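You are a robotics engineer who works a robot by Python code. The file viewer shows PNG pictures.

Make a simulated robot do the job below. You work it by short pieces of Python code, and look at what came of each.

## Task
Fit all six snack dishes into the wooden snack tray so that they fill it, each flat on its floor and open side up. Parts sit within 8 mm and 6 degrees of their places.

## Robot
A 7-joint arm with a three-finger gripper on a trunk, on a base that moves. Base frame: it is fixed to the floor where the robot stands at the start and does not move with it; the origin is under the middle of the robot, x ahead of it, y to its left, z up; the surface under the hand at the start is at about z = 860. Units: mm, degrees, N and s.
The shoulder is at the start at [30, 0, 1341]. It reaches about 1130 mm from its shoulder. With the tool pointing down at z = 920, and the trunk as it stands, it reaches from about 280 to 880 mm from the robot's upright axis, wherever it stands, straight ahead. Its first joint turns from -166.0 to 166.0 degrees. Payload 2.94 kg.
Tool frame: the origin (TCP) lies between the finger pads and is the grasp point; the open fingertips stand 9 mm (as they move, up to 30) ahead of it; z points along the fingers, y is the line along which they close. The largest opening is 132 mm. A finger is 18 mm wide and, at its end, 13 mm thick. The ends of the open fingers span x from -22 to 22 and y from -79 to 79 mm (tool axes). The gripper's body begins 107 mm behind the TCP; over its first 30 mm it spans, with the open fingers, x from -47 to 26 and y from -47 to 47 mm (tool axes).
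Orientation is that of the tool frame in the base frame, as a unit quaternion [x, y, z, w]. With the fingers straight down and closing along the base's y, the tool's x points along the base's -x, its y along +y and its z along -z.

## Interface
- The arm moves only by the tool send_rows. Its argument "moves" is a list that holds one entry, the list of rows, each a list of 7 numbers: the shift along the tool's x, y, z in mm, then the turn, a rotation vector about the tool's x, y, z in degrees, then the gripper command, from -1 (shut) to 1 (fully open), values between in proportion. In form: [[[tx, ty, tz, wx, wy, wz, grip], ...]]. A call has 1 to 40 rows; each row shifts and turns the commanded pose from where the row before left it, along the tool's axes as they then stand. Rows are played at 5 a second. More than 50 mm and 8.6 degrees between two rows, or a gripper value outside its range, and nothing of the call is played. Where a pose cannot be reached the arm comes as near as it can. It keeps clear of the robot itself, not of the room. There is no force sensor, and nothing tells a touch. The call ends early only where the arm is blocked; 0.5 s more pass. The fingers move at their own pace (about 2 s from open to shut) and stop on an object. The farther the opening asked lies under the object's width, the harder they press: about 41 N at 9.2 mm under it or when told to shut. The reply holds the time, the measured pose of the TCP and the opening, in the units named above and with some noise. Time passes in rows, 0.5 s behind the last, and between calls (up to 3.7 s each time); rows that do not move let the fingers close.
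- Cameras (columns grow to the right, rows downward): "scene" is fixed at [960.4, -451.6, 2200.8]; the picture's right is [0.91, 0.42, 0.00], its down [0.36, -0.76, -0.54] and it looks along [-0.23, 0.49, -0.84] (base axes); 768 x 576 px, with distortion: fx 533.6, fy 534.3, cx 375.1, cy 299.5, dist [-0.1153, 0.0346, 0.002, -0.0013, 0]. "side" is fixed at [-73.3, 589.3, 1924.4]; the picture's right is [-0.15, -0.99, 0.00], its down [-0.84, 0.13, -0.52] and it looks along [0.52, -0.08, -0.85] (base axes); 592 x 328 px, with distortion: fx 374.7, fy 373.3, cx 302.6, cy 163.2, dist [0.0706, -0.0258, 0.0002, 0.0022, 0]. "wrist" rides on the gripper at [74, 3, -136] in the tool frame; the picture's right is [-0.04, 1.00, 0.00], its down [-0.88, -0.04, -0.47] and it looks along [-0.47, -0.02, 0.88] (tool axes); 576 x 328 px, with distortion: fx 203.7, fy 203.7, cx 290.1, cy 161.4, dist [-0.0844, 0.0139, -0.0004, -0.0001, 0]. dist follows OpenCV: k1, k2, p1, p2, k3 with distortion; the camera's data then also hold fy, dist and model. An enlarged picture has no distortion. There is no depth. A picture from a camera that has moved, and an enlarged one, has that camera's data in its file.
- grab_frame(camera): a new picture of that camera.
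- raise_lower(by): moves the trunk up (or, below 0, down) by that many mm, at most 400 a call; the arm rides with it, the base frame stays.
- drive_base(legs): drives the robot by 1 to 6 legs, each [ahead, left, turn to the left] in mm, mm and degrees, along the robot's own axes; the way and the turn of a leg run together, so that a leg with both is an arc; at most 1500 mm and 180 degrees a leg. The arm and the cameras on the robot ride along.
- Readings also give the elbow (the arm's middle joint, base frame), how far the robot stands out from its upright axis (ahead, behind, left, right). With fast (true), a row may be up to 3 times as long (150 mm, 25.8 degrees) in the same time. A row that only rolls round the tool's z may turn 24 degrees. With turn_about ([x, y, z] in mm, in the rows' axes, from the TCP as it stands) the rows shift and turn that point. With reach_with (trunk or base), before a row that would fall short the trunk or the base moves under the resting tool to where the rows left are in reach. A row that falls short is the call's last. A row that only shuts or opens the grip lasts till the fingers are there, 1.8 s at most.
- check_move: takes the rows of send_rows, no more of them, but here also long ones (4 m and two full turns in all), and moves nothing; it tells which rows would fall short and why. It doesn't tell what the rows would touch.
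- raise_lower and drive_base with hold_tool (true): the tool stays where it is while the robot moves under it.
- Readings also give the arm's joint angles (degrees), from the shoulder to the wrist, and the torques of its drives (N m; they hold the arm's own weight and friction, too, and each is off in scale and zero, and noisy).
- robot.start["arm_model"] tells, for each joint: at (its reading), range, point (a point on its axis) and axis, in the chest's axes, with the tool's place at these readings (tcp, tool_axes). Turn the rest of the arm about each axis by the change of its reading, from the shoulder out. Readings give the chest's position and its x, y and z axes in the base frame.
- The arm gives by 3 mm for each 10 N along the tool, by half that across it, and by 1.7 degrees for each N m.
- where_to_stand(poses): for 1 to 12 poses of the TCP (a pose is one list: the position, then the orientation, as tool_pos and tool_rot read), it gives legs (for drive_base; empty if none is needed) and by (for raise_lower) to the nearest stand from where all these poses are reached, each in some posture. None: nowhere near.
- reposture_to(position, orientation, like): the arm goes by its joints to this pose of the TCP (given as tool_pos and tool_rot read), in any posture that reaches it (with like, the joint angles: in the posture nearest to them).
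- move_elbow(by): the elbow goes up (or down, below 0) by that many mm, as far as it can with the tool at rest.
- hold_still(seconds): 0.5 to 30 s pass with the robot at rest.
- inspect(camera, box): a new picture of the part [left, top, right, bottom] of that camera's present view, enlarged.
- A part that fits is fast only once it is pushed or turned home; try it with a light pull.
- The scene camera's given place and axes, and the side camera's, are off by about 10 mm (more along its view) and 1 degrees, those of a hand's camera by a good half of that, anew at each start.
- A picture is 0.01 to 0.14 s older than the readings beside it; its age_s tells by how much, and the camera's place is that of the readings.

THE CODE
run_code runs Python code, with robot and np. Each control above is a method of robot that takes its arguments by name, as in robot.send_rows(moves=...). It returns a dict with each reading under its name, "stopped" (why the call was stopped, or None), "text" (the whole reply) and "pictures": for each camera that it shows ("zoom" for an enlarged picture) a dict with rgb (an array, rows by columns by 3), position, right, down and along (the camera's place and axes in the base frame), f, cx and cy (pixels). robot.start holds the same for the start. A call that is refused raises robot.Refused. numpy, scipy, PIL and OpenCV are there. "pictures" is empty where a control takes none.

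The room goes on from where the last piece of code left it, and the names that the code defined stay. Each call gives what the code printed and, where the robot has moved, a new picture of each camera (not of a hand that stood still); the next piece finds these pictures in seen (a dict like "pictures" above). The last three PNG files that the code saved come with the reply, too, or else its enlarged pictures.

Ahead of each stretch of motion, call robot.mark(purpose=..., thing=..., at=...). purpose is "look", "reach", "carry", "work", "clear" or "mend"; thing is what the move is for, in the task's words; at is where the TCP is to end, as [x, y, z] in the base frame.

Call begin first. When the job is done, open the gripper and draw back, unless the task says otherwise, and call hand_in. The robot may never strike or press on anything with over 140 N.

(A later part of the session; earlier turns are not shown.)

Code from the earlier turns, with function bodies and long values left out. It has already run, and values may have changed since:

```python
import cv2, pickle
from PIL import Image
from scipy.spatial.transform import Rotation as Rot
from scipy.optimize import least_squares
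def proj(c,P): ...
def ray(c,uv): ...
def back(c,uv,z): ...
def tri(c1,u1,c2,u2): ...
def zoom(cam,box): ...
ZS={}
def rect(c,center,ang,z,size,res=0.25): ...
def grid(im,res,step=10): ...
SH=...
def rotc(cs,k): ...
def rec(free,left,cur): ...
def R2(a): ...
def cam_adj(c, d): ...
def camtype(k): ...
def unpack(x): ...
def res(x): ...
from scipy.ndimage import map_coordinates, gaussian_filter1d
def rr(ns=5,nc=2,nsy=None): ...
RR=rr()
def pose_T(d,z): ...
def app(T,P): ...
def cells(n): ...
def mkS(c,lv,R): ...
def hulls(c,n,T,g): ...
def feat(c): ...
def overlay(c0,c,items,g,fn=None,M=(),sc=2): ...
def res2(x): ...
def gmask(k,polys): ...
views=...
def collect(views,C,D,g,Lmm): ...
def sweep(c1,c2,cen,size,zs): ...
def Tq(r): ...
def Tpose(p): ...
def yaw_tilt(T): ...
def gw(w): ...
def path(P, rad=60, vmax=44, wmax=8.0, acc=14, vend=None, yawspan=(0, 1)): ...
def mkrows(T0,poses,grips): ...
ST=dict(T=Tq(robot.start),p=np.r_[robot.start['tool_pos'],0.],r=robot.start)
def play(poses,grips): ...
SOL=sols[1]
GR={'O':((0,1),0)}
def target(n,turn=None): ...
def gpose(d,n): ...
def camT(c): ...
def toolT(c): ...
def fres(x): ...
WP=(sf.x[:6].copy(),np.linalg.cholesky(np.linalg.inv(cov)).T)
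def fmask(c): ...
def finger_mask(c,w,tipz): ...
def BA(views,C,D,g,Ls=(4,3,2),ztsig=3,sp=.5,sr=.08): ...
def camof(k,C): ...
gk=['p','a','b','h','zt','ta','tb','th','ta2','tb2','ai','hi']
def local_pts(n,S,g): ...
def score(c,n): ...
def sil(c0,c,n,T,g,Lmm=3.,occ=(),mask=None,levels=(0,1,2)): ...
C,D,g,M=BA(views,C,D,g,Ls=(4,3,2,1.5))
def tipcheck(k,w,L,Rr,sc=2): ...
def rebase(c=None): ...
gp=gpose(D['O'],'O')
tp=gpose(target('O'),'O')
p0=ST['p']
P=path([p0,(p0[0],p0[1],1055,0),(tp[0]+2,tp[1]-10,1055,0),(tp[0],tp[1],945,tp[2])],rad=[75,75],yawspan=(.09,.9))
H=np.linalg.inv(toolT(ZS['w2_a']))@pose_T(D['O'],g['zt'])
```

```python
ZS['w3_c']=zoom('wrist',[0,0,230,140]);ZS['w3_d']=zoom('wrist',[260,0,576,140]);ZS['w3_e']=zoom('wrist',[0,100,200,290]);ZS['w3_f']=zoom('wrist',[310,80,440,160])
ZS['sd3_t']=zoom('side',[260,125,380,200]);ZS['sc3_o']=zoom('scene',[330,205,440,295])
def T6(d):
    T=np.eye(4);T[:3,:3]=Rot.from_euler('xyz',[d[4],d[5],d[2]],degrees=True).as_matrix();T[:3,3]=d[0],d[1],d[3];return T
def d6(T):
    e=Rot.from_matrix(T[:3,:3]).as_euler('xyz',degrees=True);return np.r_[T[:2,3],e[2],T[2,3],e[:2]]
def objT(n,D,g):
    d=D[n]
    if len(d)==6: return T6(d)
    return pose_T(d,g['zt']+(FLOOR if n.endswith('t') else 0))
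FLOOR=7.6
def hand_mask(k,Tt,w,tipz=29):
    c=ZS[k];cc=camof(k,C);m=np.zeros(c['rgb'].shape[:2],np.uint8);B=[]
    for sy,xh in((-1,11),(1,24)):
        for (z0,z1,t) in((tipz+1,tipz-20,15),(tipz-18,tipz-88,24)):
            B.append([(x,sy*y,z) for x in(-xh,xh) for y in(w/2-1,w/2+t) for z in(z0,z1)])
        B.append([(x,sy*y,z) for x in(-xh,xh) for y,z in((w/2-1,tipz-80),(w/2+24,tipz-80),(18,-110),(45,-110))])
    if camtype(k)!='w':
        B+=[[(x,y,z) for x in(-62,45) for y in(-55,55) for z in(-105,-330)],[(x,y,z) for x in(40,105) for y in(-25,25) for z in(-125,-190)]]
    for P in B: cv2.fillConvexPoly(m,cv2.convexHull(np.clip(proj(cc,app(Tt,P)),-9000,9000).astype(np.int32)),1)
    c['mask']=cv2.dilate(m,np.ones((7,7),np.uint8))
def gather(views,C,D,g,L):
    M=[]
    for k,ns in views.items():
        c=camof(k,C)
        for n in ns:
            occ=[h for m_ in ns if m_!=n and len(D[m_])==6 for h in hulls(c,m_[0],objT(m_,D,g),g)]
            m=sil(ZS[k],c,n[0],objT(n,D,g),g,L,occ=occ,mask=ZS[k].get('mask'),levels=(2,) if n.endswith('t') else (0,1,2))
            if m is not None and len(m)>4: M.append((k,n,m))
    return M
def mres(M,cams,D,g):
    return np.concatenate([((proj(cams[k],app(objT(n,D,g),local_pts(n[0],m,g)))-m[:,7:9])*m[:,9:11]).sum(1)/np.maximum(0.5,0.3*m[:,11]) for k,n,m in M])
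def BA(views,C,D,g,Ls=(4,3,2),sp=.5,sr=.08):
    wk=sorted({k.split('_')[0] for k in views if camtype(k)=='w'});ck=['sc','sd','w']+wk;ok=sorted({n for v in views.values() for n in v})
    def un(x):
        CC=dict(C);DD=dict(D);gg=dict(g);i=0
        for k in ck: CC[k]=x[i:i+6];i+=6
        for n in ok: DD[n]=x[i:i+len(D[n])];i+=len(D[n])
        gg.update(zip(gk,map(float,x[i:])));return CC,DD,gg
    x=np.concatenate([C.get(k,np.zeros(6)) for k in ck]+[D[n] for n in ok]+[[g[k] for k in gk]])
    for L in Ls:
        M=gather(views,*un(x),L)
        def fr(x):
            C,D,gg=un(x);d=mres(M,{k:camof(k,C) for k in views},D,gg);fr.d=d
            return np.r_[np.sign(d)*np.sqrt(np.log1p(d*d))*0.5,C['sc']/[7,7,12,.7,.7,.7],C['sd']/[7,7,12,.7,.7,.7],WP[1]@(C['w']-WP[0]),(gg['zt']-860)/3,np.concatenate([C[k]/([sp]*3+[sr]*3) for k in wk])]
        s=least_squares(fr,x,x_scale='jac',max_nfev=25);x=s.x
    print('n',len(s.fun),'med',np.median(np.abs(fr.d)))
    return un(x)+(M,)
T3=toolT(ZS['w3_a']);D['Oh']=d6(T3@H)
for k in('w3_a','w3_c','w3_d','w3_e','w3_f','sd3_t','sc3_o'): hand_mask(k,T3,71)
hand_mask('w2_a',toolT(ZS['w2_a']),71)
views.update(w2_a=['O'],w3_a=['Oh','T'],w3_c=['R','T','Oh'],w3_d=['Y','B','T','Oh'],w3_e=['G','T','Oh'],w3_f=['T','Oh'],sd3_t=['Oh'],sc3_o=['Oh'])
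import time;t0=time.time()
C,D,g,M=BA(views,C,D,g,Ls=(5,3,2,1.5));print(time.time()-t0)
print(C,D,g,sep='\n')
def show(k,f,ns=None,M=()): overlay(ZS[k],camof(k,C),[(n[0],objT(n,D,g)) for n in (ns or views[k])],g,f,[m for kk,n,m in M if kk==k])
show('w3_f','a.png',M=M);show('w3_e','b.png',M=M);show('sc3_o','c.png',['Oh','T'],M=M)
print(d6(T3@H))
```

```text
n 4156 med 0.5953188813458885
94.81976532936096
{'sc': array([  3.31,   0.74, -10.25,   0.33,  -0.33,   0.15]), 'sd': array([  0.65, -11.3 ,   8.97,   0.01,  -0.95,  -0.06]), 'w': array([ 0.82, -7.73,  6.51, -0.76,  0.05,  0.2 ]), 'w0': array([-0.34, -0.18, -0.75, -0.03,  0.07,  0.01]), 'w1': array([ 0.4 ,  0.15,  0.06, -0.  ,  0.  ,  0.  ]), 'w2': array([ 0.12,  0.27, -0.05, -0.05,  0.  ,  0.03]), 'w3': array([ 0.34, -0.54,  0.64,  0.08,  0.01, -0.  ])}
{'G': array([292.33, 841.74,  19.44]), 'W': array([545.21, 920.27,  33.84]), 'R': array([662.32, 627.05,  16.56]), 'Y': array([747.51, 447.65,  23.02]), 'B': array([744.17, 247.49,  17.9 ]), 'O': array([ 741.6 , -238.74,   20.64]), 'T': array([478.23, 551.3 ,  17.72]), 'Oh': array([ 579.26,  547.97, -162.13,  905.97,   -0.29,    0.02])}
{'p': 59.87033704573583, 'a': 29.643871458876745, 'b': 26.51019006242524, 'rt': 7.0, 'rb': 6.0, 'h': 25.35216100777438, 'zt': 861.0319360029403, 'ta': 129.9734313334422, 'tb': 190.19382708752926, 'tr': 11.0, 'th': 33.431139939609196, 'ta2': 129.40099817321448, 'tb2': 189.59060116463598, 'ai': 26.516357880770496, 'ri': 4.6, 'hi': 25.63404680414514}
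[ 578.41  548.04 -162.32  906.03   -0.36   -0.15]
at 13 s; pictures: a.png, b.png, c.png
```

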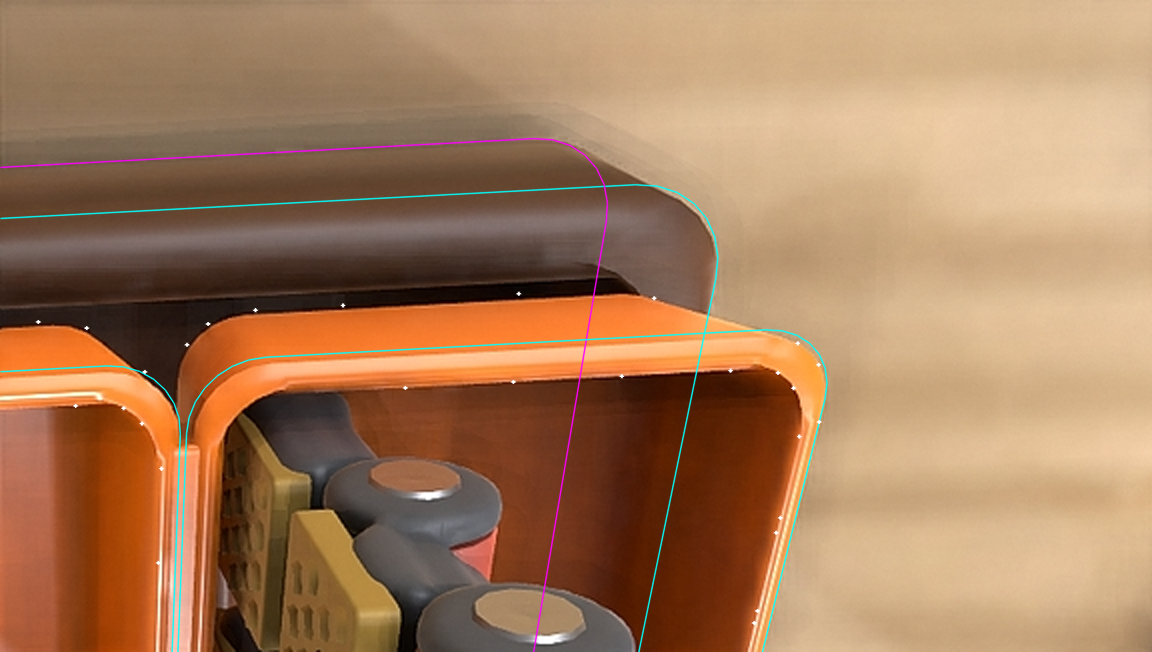

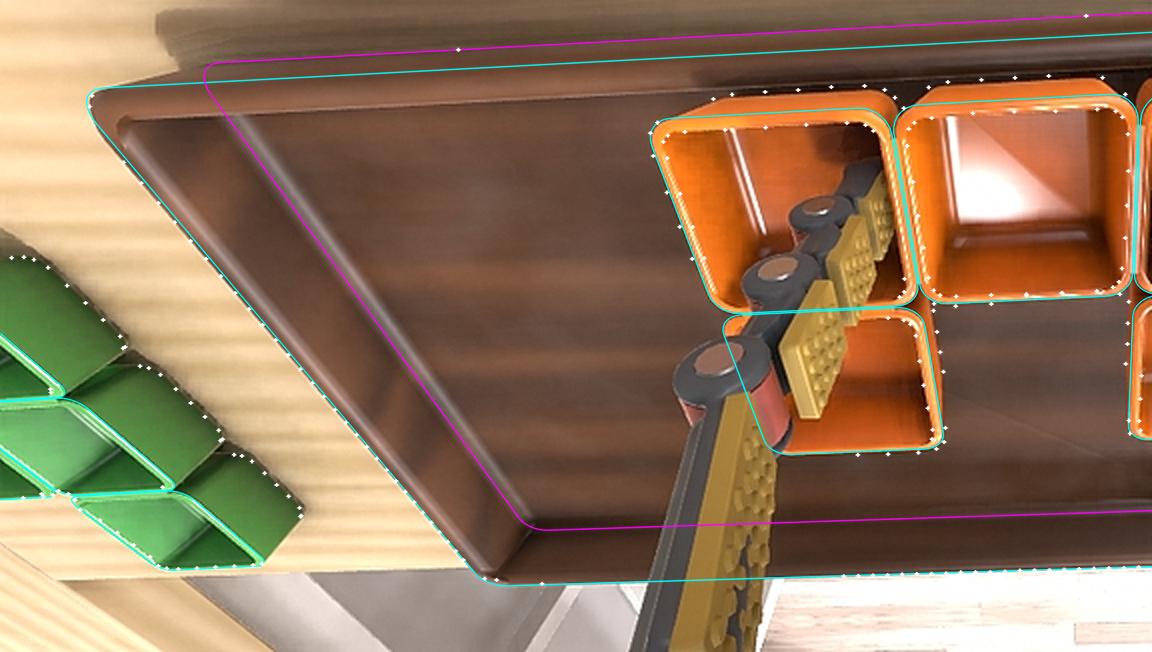

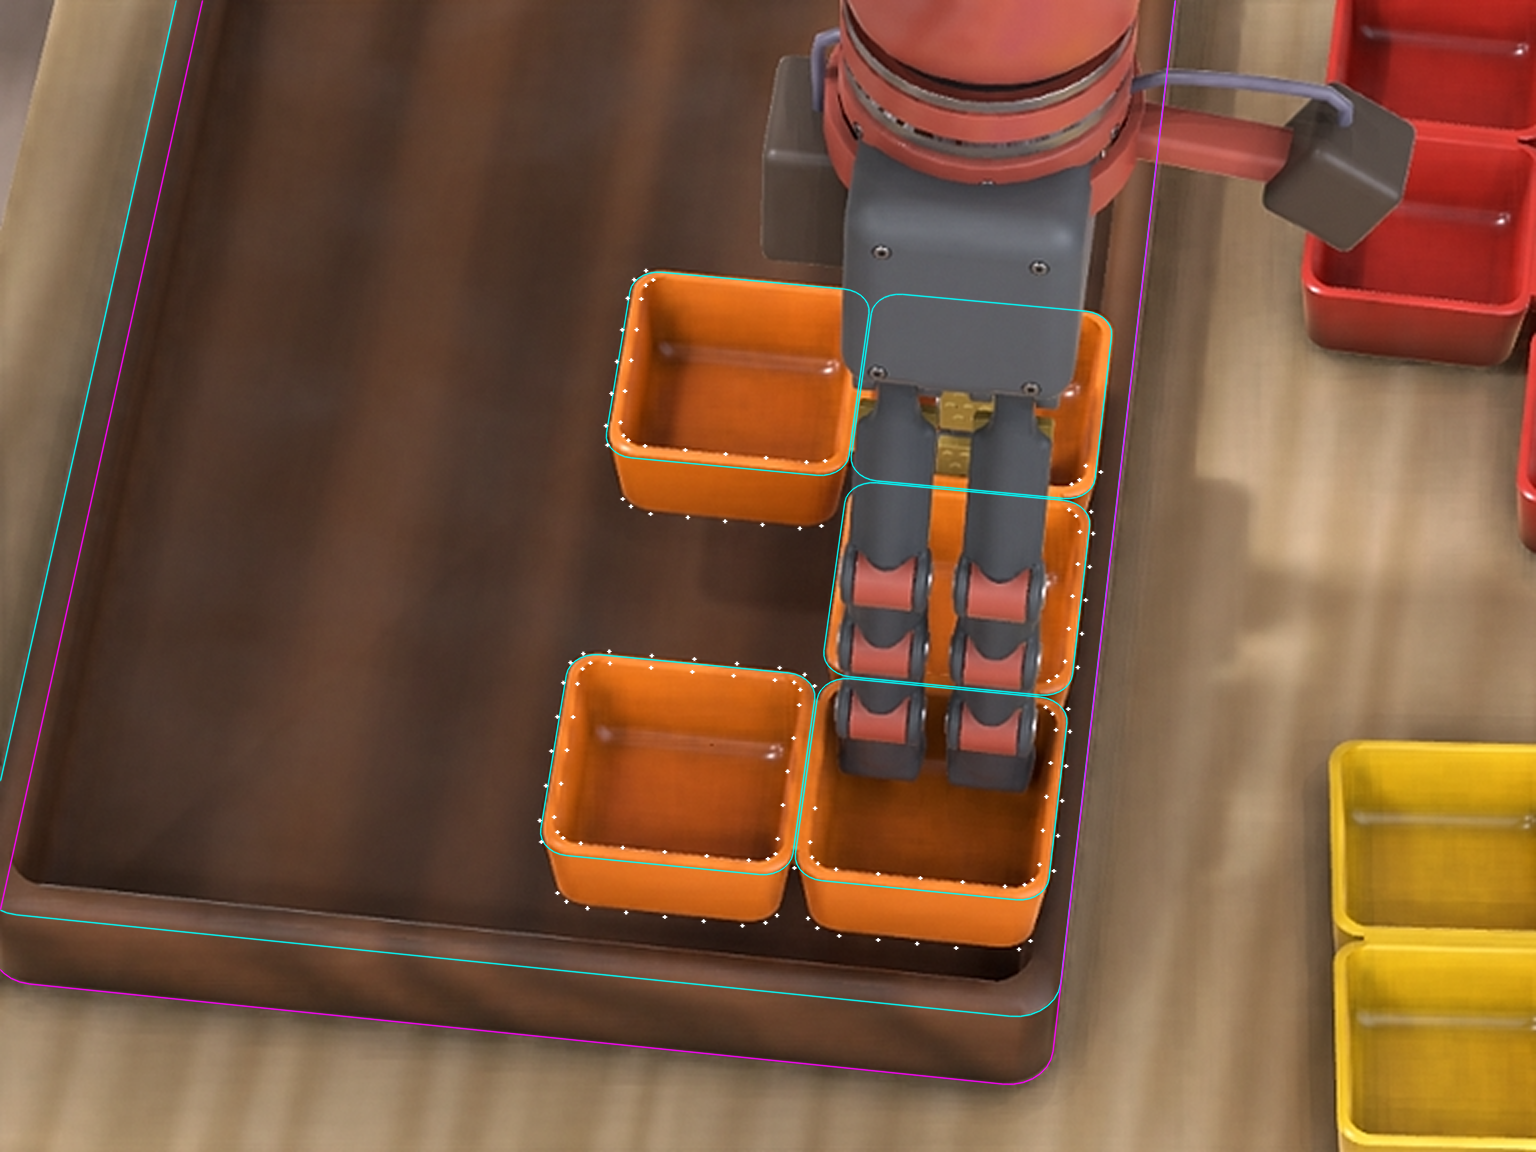

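```python
def lum(c):
    if 'lum' not in c: c['lum']=cv2.GaussianBlur(c['rgb'].astype(np.float32)@np.array([.299,.587,.114],np.float32),(0,0),0.6)
    return c['lum']
def prof(F,u,N,L):
    ts=np.arange(-L-1,L+1.01,.25);q=u+ts[:,None]*N;tt=np.array([-N[1],N[0]]);o=np.arange(-2,3)[:,None]
    pr=map_coordinates(F,[q[None,:,1]+o*tt[1],q[None,:,0]+o*tt[0]],order=1).mean(0)
    return ts,np.gradient(gaussian_filter1d(pr,2))*4
def peak(ts,gr,thr):
    j=np.argmax(gr[3:-3])+3
    if j in(3,len(ts)-4) or gr[j]<thr: return None
    return ts[j]+.25*0.5*(gr[j-1]-gr[j+1])/(gr[j-1]-2*gr[j]+gr[j+1]-1e-9)
def sil(c0,c,n,T,g,Lmm=3.,occ=(),mask=None,levels=(0,1,2)):
    R=rr(30,2,45) if n=='T' else RR
    S=np.concatenate([mkS(ce,lv,R) for ce in cells(n) for lv in levels if not(n=='T' and lv==2)])
    if n!='T':
        cs=set(SH[n]);keep=[s[2]==2 or not((round(s[0]+s[5]),round(s[1]+s[6])) in cs and abs(s[5]*s[6])<1e-6) for s in S];S=S[keep]
    P=app(T,local_pts(n,S,g));dep=(P-c['position'])@c['along'];ok=(dep>30)&(dep>0.4*np.linalg.norm(P-c['position'],axis=1))
    S,P,dep=S[ok],P[ok],dep[ok]
    if len(S)==0: return None
    tg=np.c_[-S[:,6],S[:,5],0*S[:,0]]@T[:3,:3].T;nr=np.c_[S[:,5],S[:,6],0*S[:,0]]@T[:3,:3].T
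    uv=proj(c,P);t=proj(c,P+tg*.1)-uv;t/=np.linalg.norm(t,axis=1)[:,None];N=np.c_[t[:,1],-t[:,0]]
    sn=((proj(c,P+nr*.1)-uv)*N).sum(1)*10;N*=np.sign(sn)[:,None]
    H=hulls(c,n,T,g);h,w=c0['rgb'].shape[:2];out=[]
    for i in range(len(S)):
        pm=c['f']/dep[i];L=max(2.5,Lmm*pm);inner=S[i,2]==2
        if inner:
            if abs(sn[i])<1.2: continue
            L=max(2.,Lmm*abs(sn[i]))
        if not(L+2<uv[i,0]<w-L-3 and L+2<uv[i,1]<h-L-3): continue
        if mask is not None and mask[int(uv[i,1]),int(uv[i,0])]: continue
        if any(cv2.pointPolygonTest(hh,tuple(map(float,uv[i]+N[i]*k)),False)>0 for hh in (list(occ) if inner else H+list(occ)) for k in (0.25*pm+.1,L)): continue
        if inner: ts,gr=prof(lum(c0),uv[i],N[i],L);t=peak(ts,gr,3)
        elif n=='T': ts,gr=prof(lum(c0),uv[i],N[i],L);t=peak(ts,gr,3)
        else:
            ts,gr=prof(score(c0,n),uv[i],N[i],L+1.5);t=peak(ts,-gr,.06)
            if t is not None:
                ts,gr=prof(lum(c0),uv[i]+(t-1)*N[i],N[i],2.5);t2=peak(ts,np.abs(gr),5)
                t=None if t2 is None else t-1+t2
        if t is not None: out.append(np.r_[S[i],uv[i]+t*N[i],N[i],pm])
    return np.array(out) if out else None
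t0=time.time()
C,D,g,M=BA(views,C,D,g,Ls=(2.5,1.5));print(time.time()-t0)
print(C,D,g,sep='\n')
Ti=np.linalg.inv(objT('T',D,g))
for k,us in(('w3_f',[(100,301),(500,282)]),('w3_e',[(200,116),(600,92)]),('sc3_o',[(100,888),(500,927),(900,967)]),('sc_tray',[(400,951),(1000,1011),(1137,600),(1168,350)]),('w0_tray',[(614,200),(606,400),(700,66),(800,26)])):
    print(k,app(Ti,back(camof(k,C),(np.array(us)+.5)/2-.5,g['zt']+g['th']-2)))
show('w3_f','a.png',M=M)
Image.fromarray(grid(rect(camof('sc_tray',C),D['T'][:2],D['T'][2],g['zt']+g['th']-2,(290,410),0.33),0.33)).save('b.png')
print(d6(T3@H))
```

```text
n 4107 med 0.4302827168703387
34.82090353965759
{'sc': array([  3.69,  -0.36, -10.09,   0.29,  -0.35,   0.14]), 'sd': array([ -0.23, -10.13,  10.04,   0.07,  -0.9 ,  -0.07]), 'w': array([ 0.77, -7.71,  6.42, -0.78,  0.06,  0.2 ]), 'w0': array([-0.31, -0.15, -0.65, -0.02,  0.04, -0.  ]), 'w1': array([ 0.41,  0.16, -0.09, -0.01, -0.01,  0.01]), 'w2': array([ 0.06,  0.28, -0.02, -0.04, -0.01,  0.03]), 'w3': array([ 0.31, -0.53,  0.68,  0.06,  0.05,  0.01])}
{'G': array([292.37, 840.65,  19.47]), 'W': array([545.06, 919.15,  33.87]), 'R': array([662.05, 626.31,  16.53]), 'Y': array([747.41, 447.19,  23.  ]), 'B': array([744.05, 247.24,  17.91]), 'O': array([ 741.68, -238.77,   20.64]), 'T': array([478.18, 550.91,  17.73]), 'Oh': array([ 579.31,  547.77, -162.12,  905.48,   -0.23,    0.04])}
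{'p': 59.88498331621592, 'a': 29.28843551543675, 'b': 26.128467682879812, 'rt': 7.0, 'rb': 6.0, 'h': 26.26582813604513, 'zt': 860.7040270173218, 'ta': 129.91812774681665, 'tb': 189.7715686023722, 'tr': 11.0, 'th': 34.0589054604001, 'ta2': 129.35103304775686, 'tb2': 189.18674218848446, 'ai': 26.56888360824114, 'ri': 4.6, 'hi': 26.262961694076914}
w3_f [[ 120.03 -120.13   32.06]
 [ 119.84 -165.54   32.06]]
w3_e [[119.87 156.06  32.06]
 [120.88  31.13  32.06]]
sc3_o [[-100.4  -180.11   32.06]
 [  -3.88 -179.6    32.06]
 [  91.84 -179.39   32.06]]
sc_tray [[ -91.48 -180.93   32.06]
 [  93.07 -180.51   32.06]
 [ 119.31  -15.28   32.06]
 [ 119.54   92.18   32.06]]
w0_tray [[ -72.16 -178.5    32.06]
 [  47.08 -179.38   32.06]
 [-121.44 -138.53   32.06]
 [-121.42  -92.24   32.06]]
[ 578.41  548.04 -162.32  906.03   -0.36   -0.15]
at 13 s; pictures: a.png, b.png
```

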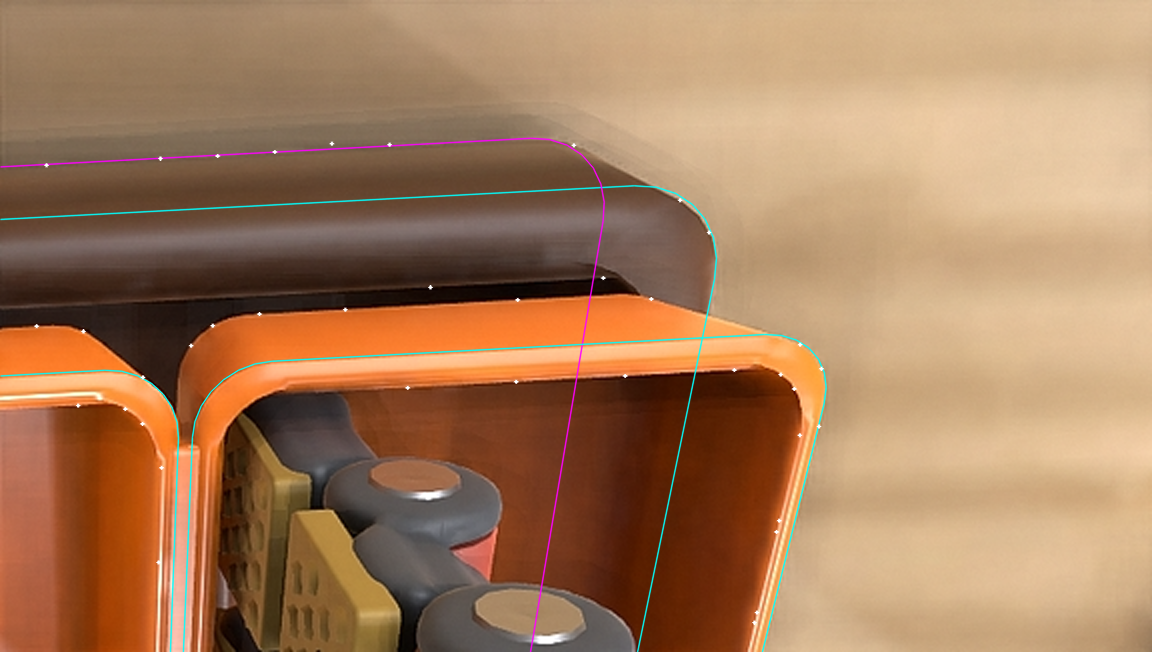

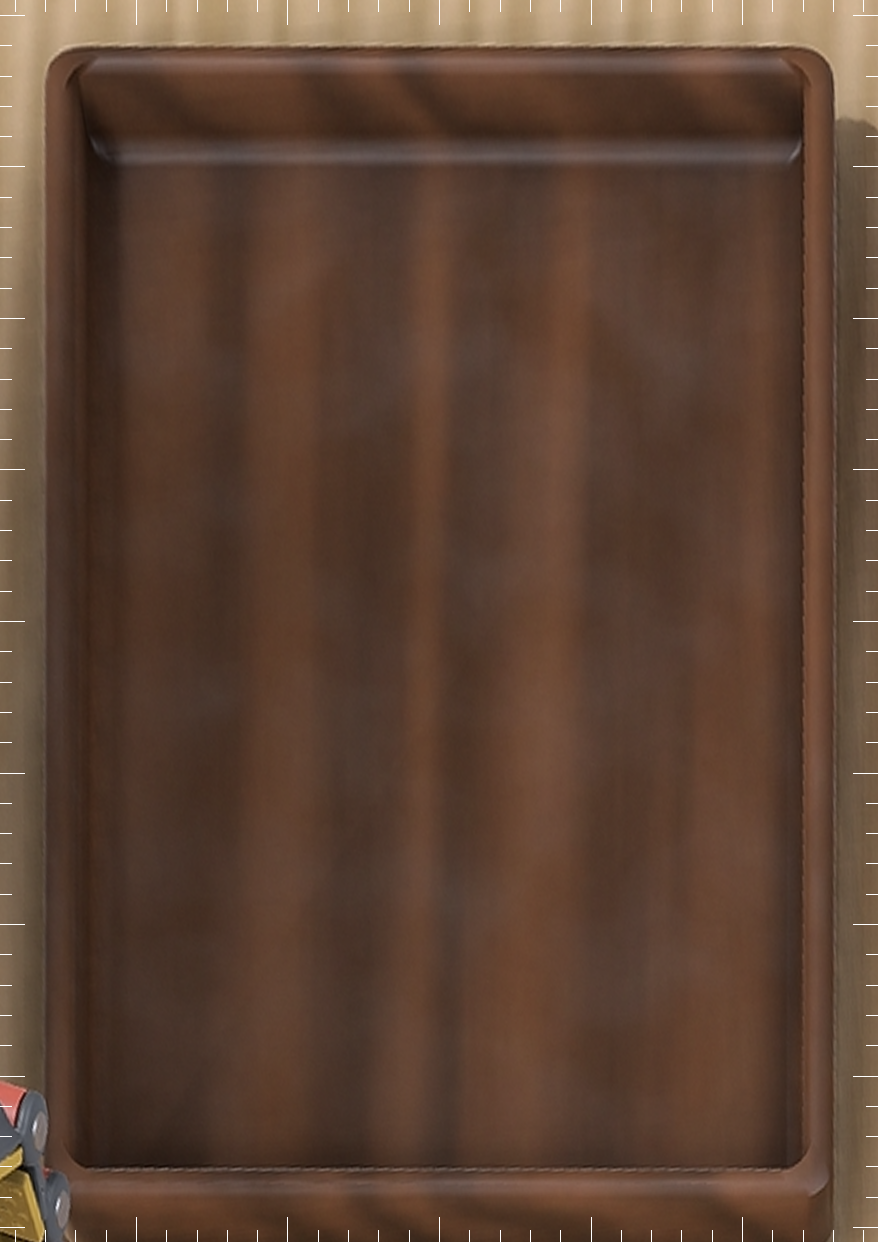

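```python
def lower_to(n,Dh,Tt,zoff,bias=(0,0),turn=None):
    tg=target(n,turn);tg[:2]+=R2(D['T'][2])@np.array(bias,float)
    # keep the dish-in-hand relation, end with the tool upright
    Hh=np.linalg.inv(Tt)@T6(Dh);dy=(tg[2]-Dh[2]+180)%360-180
    yaw=ST['p'][3]+dy;Tn=Tpose([0,0,0,yaw]);cm=np.r_[np.mean(SH[n],0)*g['p'],20]
    want=app(pose_T(tg,0),cm)[0];have=app(Tn@Hh,cm)[0]
    return np.r_[want[:2]-have[:2],g['zt']+FLOOR+zoff,yaw]
rebase(ZS['w3_a'])
e=lower_to('O',D['Oh'],T3,37.0);print(e)
robot.mark(purpose='carry',thing='orange snack dish',at=list(e[:3]))
P=np.array([[*(ST['p'][:2]+(e[:2]-ST['p'][:2])*a),z,e[3]] for a,z in((.6,941),(1,936),(1,928),(1,920),(1,913),(1,908),(1,e[2]))])
r=play(P,gw(58))
ZS['w4_a']=zoom('wrist',[150,90,430,270]);ZS['sc4_o']=zoom('scene',[330,205,440,295])
print(toolT(ZS['w4_a'])[:3,3],yaw_tilt(toolT(ZS['w4_a'])))
D['Ot']=target('O')
show('w4_a','a.png',['Ot','T']);show('sc4_o','b.png',['Ot','T'])
```

```text
now [596.8  490.83 943.37 197.5 ] [-0.19 -0.12]
[590.14 492.87 905.3  197.35]
rows 7 t 15.0 stopped None cmd [590.14 492.87 905.3  197.35] meas [588.8 493.6 905. ] [  -0.02   -0.11 -162.64] w 70.9 j [-41.4, 59.2, 22.4, 54.2, 0.1, 43.9, -156.0] tq [1.36, -32.76, -21.16, -8.55, -0.01, -0.29, 0.07]
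[588.24 493.   905.69] [   0.07   -0.23 -162.53]
at 15 s; pictures: scene, wrist, side, a.png, b.png
```

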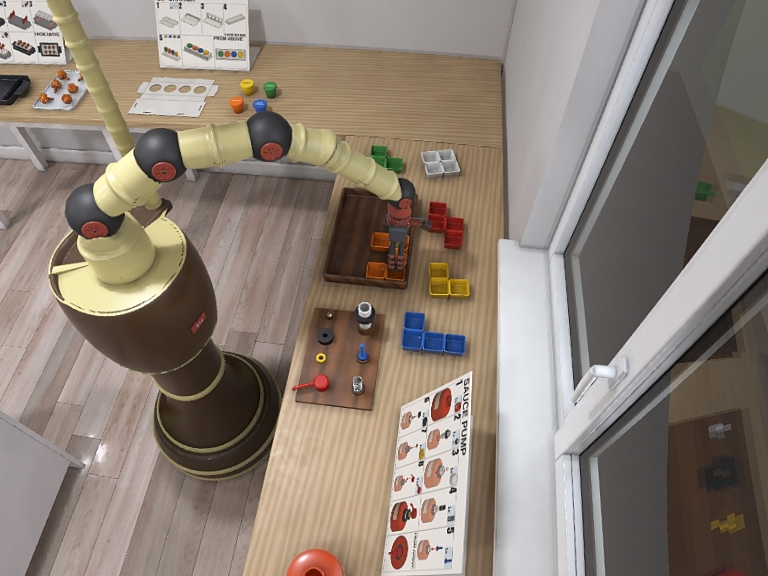

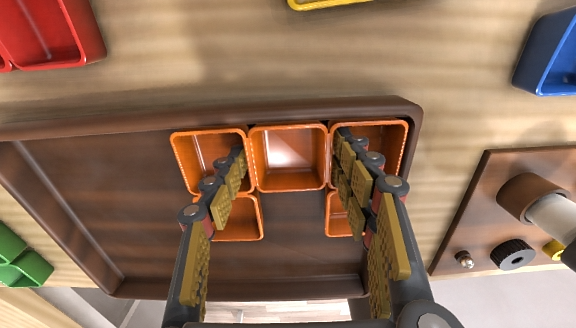

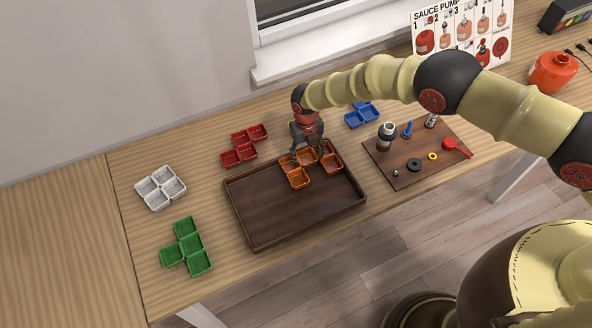

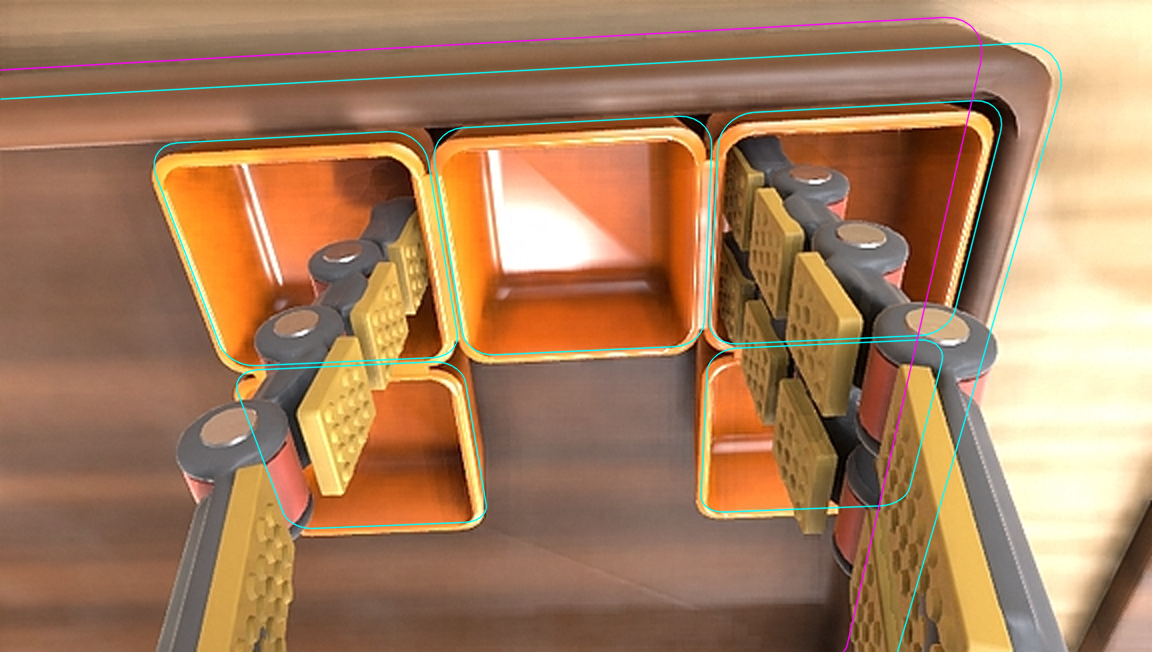

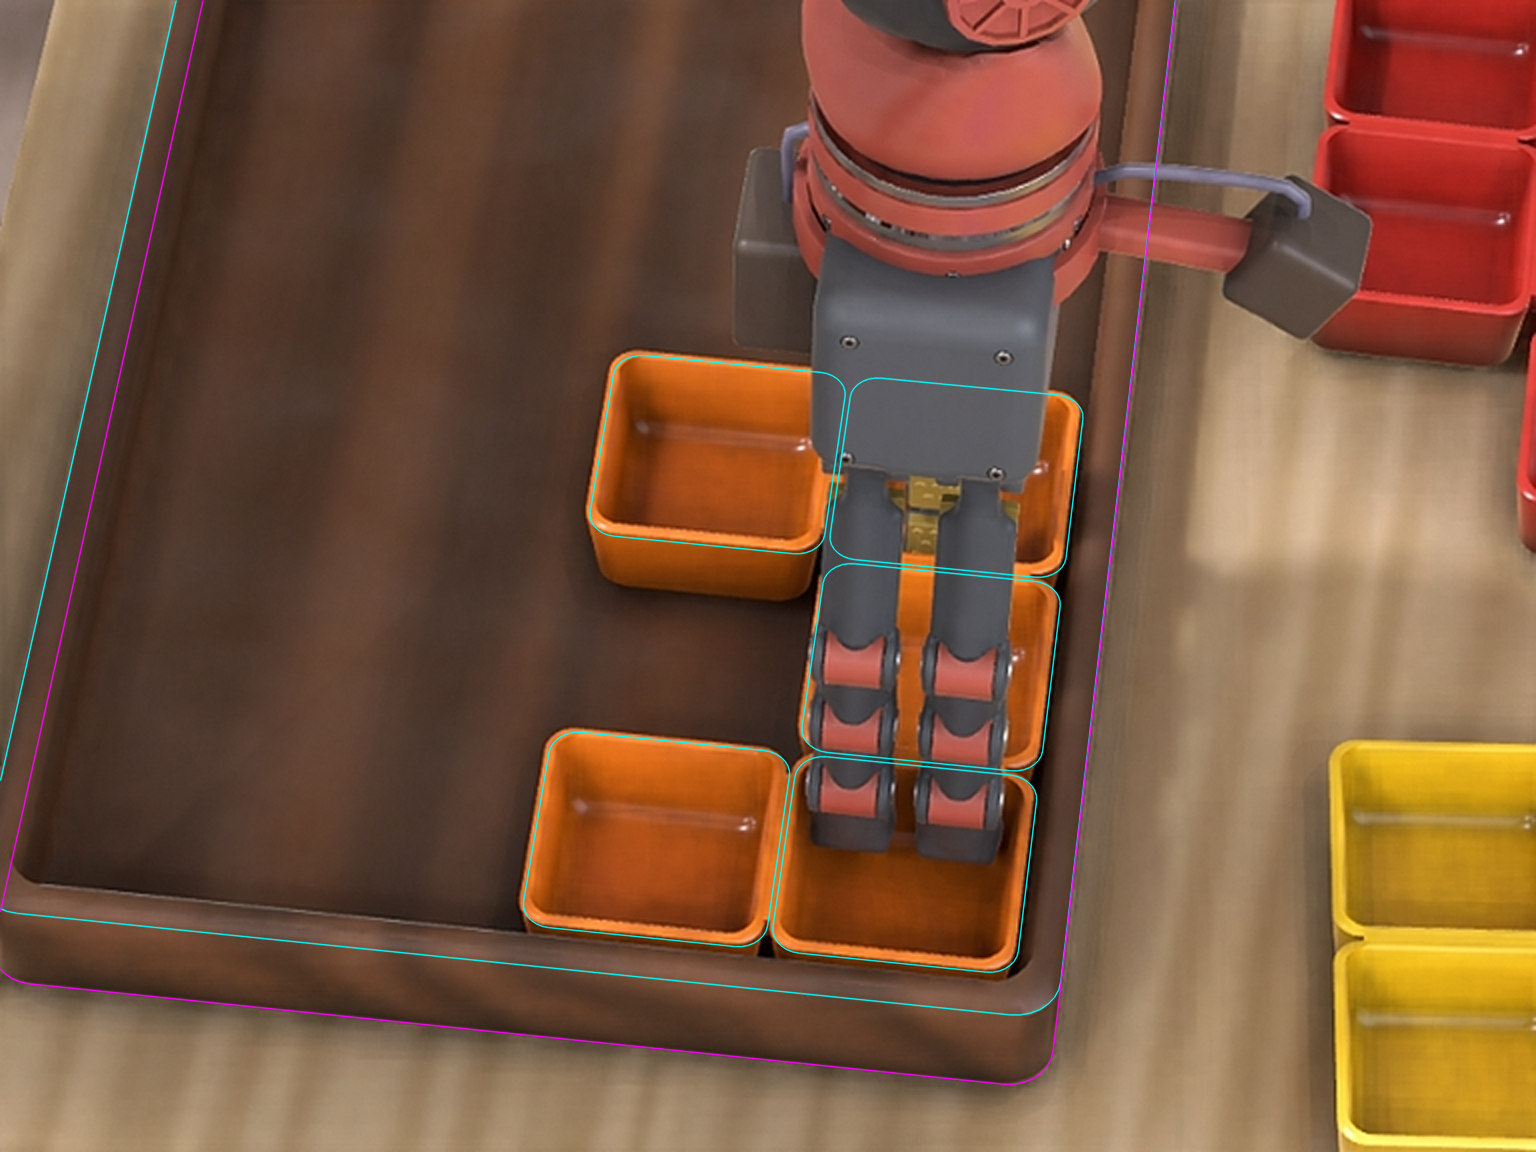

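```python
def local_fit(vs,freeobj,Ls=(3,2,1.5),sp=1.5,sr=.15,prior={},verbose=True):
    wk=sorted({k.split('_')[0] for k in vs if camtype(k)=='w'});D_0={n:D[n].copy() for n in freeobj}
    def un(x):
        CC=dict(C);DD=dict(D);i=0
        for k in wk: CC[k]=x[i:i+6];i+=6
        for n in freeobj: DD[n]=x[i:i+len(D[n])];i+=len(D[n])
        return CC,DD
    x=np.concatenate([C.get(k,np.zeros(6)) for k in wk]+[D[n] for n in freeobj])
    for L in Ls:
        M=gather(vs,*un(x),g,L)
        def fr(x):
            CC,DD=un(x);d=mres(M,{k:camof(k,CC) for k in vs},DD,g);fr.d=d
            return np.concatenate([np.sign(d)*np.sqrt(np.log1p(d*d))*0.5]+[CC[k]/([sp]*3+[sr]*3) for k in wk]+[(DD[n]-D_0[n])/prior.get(n,10) for n in freeobj])
        s=least_squares(fr,x,x_scale='jac',max_nfev=30);x=s.x
    CC,DD=un(x);C.update(CC);D.update(DD)
    if verbose:
        print('pts',[(k,n,len(m)) for k,n,m in M],'med',round(np.median(np.abs(fr.d)),2))
        for k in wk: print(k,C[k])
        for n in freeobj: print(n,D[n],'moved',D[n]-D_0[n])
    return M
def offs(n):
    tg=target(n[0]);d=D[n];cm=np.mean(SH[n[0]],0)*g['p']
    e=R2(-D['T'][2])@(d[:2]+R2(d[2])@cm-tg[:2]-R2(tg[2])@cm)
    print(n,'off its place (u,v)',e,'turn',round((d[2]-tg[2]+180)%360-180,2),*(('height',round(d[3]-g['zt']-FLOOR,2),'tilt',d[4:]) if len(d)==6 else ()));return e
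T4=toolT(ZS['w4_a']);D['Oh']=d6(T4@np.linalg.inv(T3)@T6(D['Oh']))
ZS['w4_b']=zoom('wrist',[0,80,230,310]);ZS['w4_c']=zoom('wrist',[320,80,460,200])
for k in('w4_a','w4_b','w4_c','sc4_o'): hand_mask(k,T4,71)
M=local_fit({k:['Oh','T'] for k in('w4_a','w4_b','w4_c','sc4_o')},['Oh']);offs('Oh')
show('w4_c','a.png',['Oh','T'],M)
```

```text
pts [('w4_a', 'Oh', 114), ('w4_a', 'T', 24), ('w4_b', 'Oh', 95), ('w4_b', 'T', 86), ('w4_c', 'Oh', 49), ('w4_c', 'T', 18), ('sc4_o', 'Oh', 110), ('sc4_o', 'T', 98)] med 0.57
w4 [ 0.58 -0.51 -1.09  0.08  0.09 -0.05]
Oh [ 571.56  549.54 -162.14  869.13    0.02   -0.13] moved [ 0.8  -0.22  0.02  1.6  -0.01 -0.06]
Oh off its place (u,v) [-1.16  0.16] turn 0.13 height 0.83 tilt [ 0.02 -0.13]
at 15 s; pictures: a.png
```

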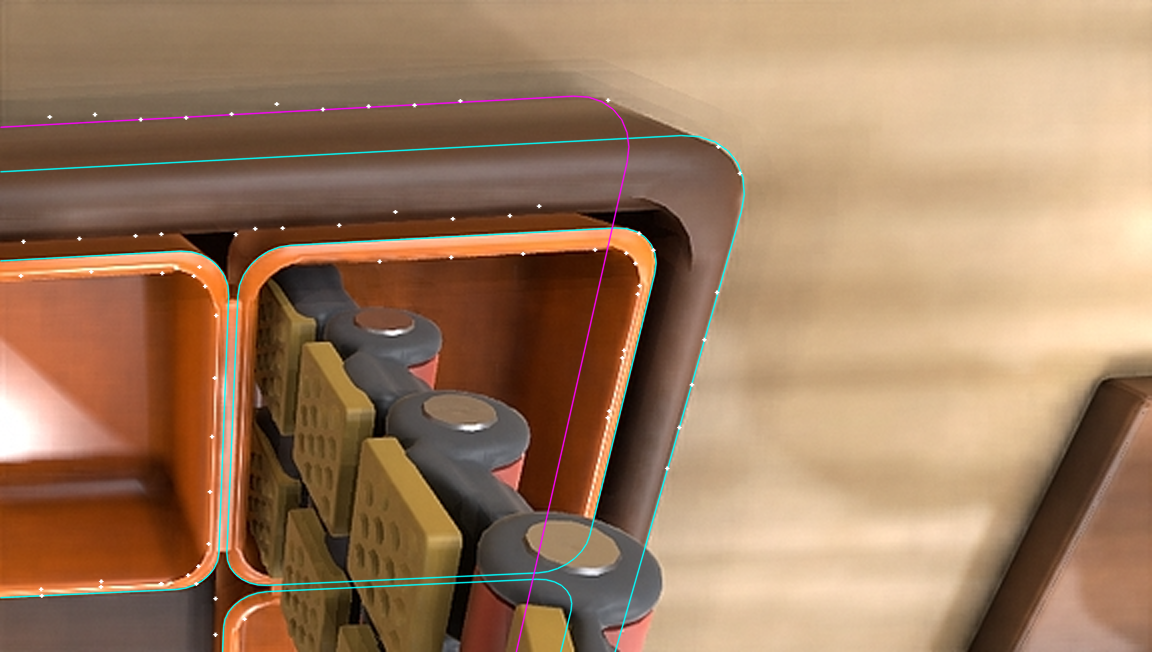

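```python
print('sill',tri(camof('sc_mid',C),(693,234),camof('sd_ryb',C),(157,22)))
p=ST['p'].copy();p[:2]+=R2(D['T'][2])@[1.5,-.4];p[2]-=0.8;p[3]-=.1
robot.mark(purpose='carry',thing='orange snack dish',at=list(p[:3]))
play([p],gw(58))
robot.mark(purpose='clear',thing='orange snack dish',at=[p[0],p[1],985])
P=path([p,(p[0],p[1],985,p[3])],acc=10)
r=play(np.r_[[p],P],gw(88))
ZS['w5_a']=zoom('wrist',[150,60,430,240]);ZS['sc5_o']=zoom('scene',[320,185,440,295])
T5=toolT(ZS['w5_a']);print(T5[:3,3],yaw_tilt(T5))
for k in('w5_a','sc5_o'): hand_mask(k,T5,88,25)
M=local_fit({k:['Ot','T'] for k in('w5_a','sc5_o')},['Ot','T'],prior={'T':1});offs('Ot')
show('w5_a','a.png',['Ot','T'],M)
```

```text
sill (array([863.12, 622.53, 972.89]), np.float64(4.799595266980215))
rows 1 t 15.6 stopped None cmd [591.69 492.95 904.5  197.25] meas [590.4 491.9 905.2] [   0.24    0.08 -162.75] w 70.9 j [-41.4, 59.5, 22.3, 54.0, -0.2, 44.0, -155.8] tq [1.79, -32.01, -21.03, -8.9, 0.04, -0.15, 0.05]
rows 7 t 18.0 stopped None cmd [591.69 492.95 985.   197.25] meas [589.3 493.3 984.7] [   0.23   -0.03 -162.75] w 87.9 j [-41.5, 51.9, 21.8, 58.2, -0.2, 48.0, -155.7] tq [1.06, -31.49, -21.39, -9.03, -0.12, -0.13, 0.11]
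[589.23 494.19 983.77] [   0.19   -0.06 -162.49]
pts [('w5_a', 'Ot', 93), ('w5_a', 'T', 45), ('sc5_o', 'Ot', 101), ('sc5_o', 'T', 149)] med 0.4
w5 [ 1.1  -0.05 -1.4   0.02  0.01  0.18]
Ot [573.06 549.76 197.7 ] moved [ 0.2   0.02 -0.03]
T [478.23 550.89  17.73] moved [ 0.05 -0.01  0.01]
Ot off its place (u,v) [ 0.12 -0.01] turn -0.03
at 18 s; pictures: scene, wrist, side, a.png
```

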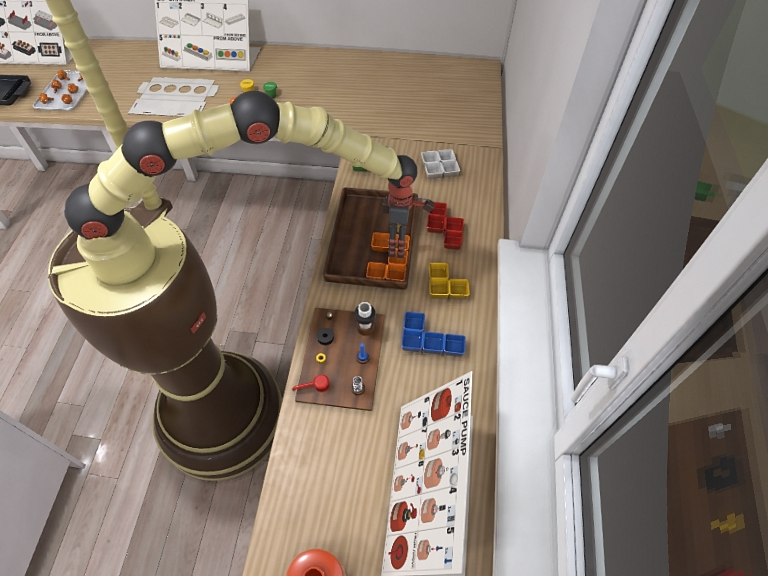

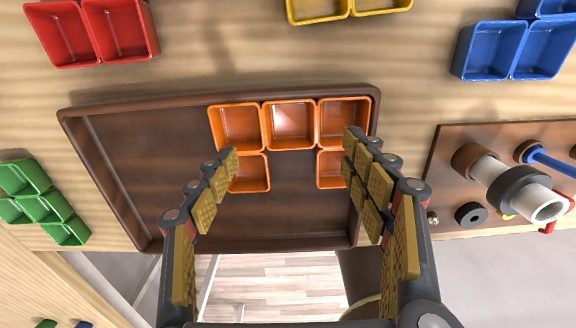

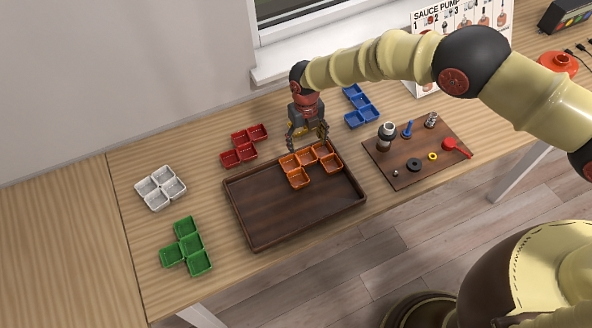

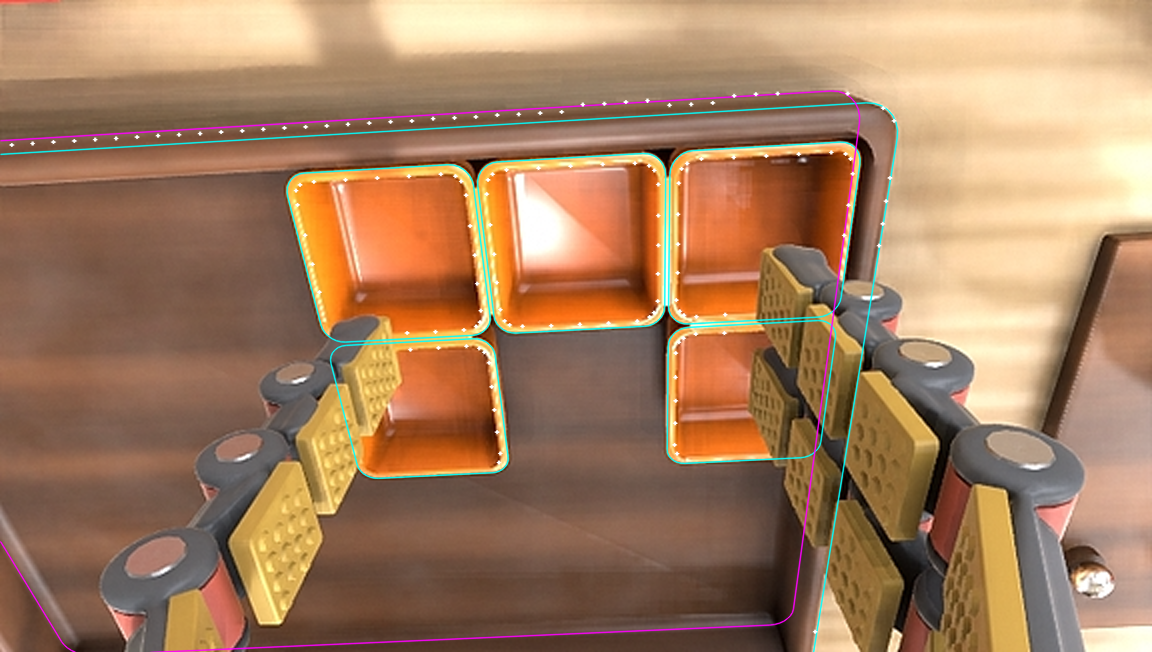

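```python
GR.update(W=((.5,0),90),R=((.5,1),90),B=((1,0),90),G=((1,0),90),Y=((0,.5),0))
TURN=dict(W=0,R=-90,B=0,G=-90,Y=-90)
# the S dish is symmetric: same cells when turned by -90 about its middle
k,du,dv,cs=SOL['R'];rc=rotc(SH['R'],3);mu=min(cs)[0]-min(rc)[0],min(cs)[1]-min(rc)[1]
assert frozenset((x+mu[0],y+mu[1]) for x,y in rc)==cs
SOL['R']=(3,mu[0],mu[1],cs)
for n in 'WRBGY':
    a=gpose(D[n],n);b=gpose(target(n,TURN[n]),n)
    print(n,a,b,'radii from new stand',np.hypot(*(a[:2]-[40,290])).round(),np.hypot(*(b[:2]-[40,290])).round())
gp=gpose(D['W'],'W')
robot.mark(purpose='reach',thing='white snack dish',at=[gp[0],gp[1],898])
r=robot.drive_base(legs=[[40,290,0]]);print(r['text'])
```

```text
W [569.93 935.84 123.87] [507.91 654.69 107.73] radii from new stand 835.0 593.0
R [673.72 692.24 106.53] [486.19 427.69  17.73] radii from new stand 751.0 467.0
B [801.03 265.66 107.91] [497.63 588.53 107.73] radii from new stand 761.0 546.0
G [348.83 860.61 109.47] [401.79 495.01  17.73] radii from new stand 649.0 416.0
Y [735.71 474.75  23.  ] [375.59 675.25 -72.27] radii from new stand 720.0 511.0
t: 20.8
tool_pos: [627.2, 779.6, 983.3]
tool_rot: [0.988, 0.153, -0.001, 0.003]
width: 87.9
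joint angles: [-41.4, 51.7, 21.8, 58.3, -0.2, 48.0, -155.7]
joint torques: [1.44, -31.63, -20.88, -8.86, -0.05, -0.3, 0.08]
elbow: [368.1, 549.7, 1501.9]
trunk travel left (down, up): [-405.0, 135.0]
robot x, y, heading: [38.7, 285.4, 0.5]
stands out: [684.0, 271.0, 559.0, 270.0]
chest position: [48.0, 289.7, 1339.4]
chest axes: [[1.0, 0.0059, -0.0053], [-0.0059, 1.0, -0.0053], [0.0053, 0.0054, 1.0]]
at 21 s; pictures: scene, wrist, side
```

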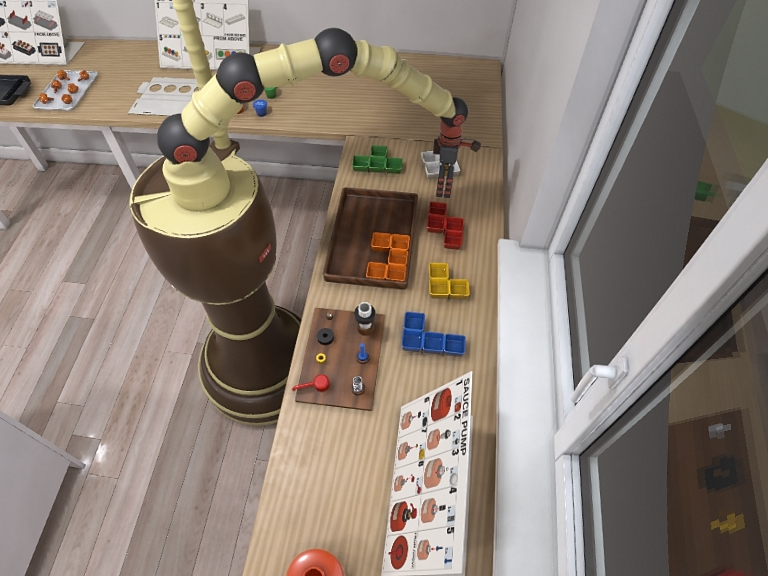

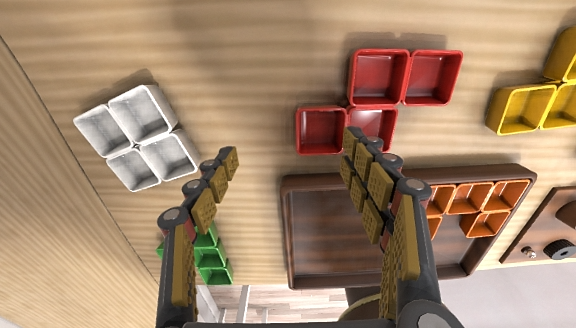

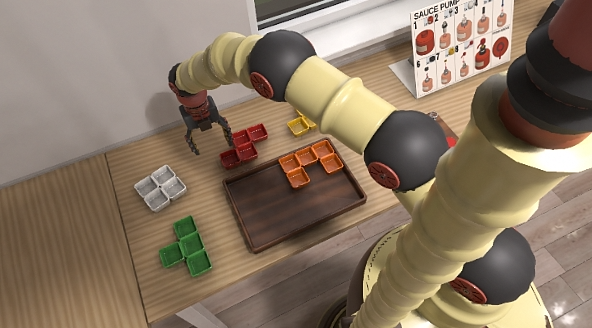

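```python
ZS['w6_a']=zoom('wrist',[50,70,230,200]);ZS['w6_b']=zoom('wrist',[275,35,495,165]);ZS['w6_c']=zoom('wrist',[270,150,550,300])
T6_=toolT(ZS['w6_a'])
for k in('w6_a','w6_b','w6_c'): hand_mask(k,T6_,88,25)
M=local_fit({'w6_a':['W'],'w6_b':['R'],'w6_c':['T','Ot']},['W','R'],Ls=(4,3,2,1.5),sp=3,sr=.3,prior={'W':1,'R':1})
show('w6_a','a.png',['W'],M)
rebase(ZS['w6_a'])
gp=gpose(D['W'],'W')
P=path([ST['p'],(gp[0],gp[1],985,0),(gp[0],gp[1],945,gp[2])],rad=70,yawspan=(0,.92))
rows,_=mkrows(ST['T'],[*P,(gp[0],gp[1],897,gp[2])],0);print(len(P),robot.check_move(moves=[rows])['text'])
```

```text
pts [('w6_a', 'W', 163), ('w6_b', 'R', 139), ('w6_c', 'T', 98), ('w6_c', 'Ot', 13)] med 0.63
w6 [ 0.54  0.21 -0.34  0.1  -0.04 -0.02]
W [544.91 918.88  33.91] moved [-0.15 -0.27  0.04]
R [661.97 626.25  16.52] moved [-0.08 -0.07 -0.01]
now [627.44 780.01 984.75 197.79] [ 0.25 -0.2 ]
12 every row is in reach
at 21 s; pictures: scene, wrist, side, a.png
```

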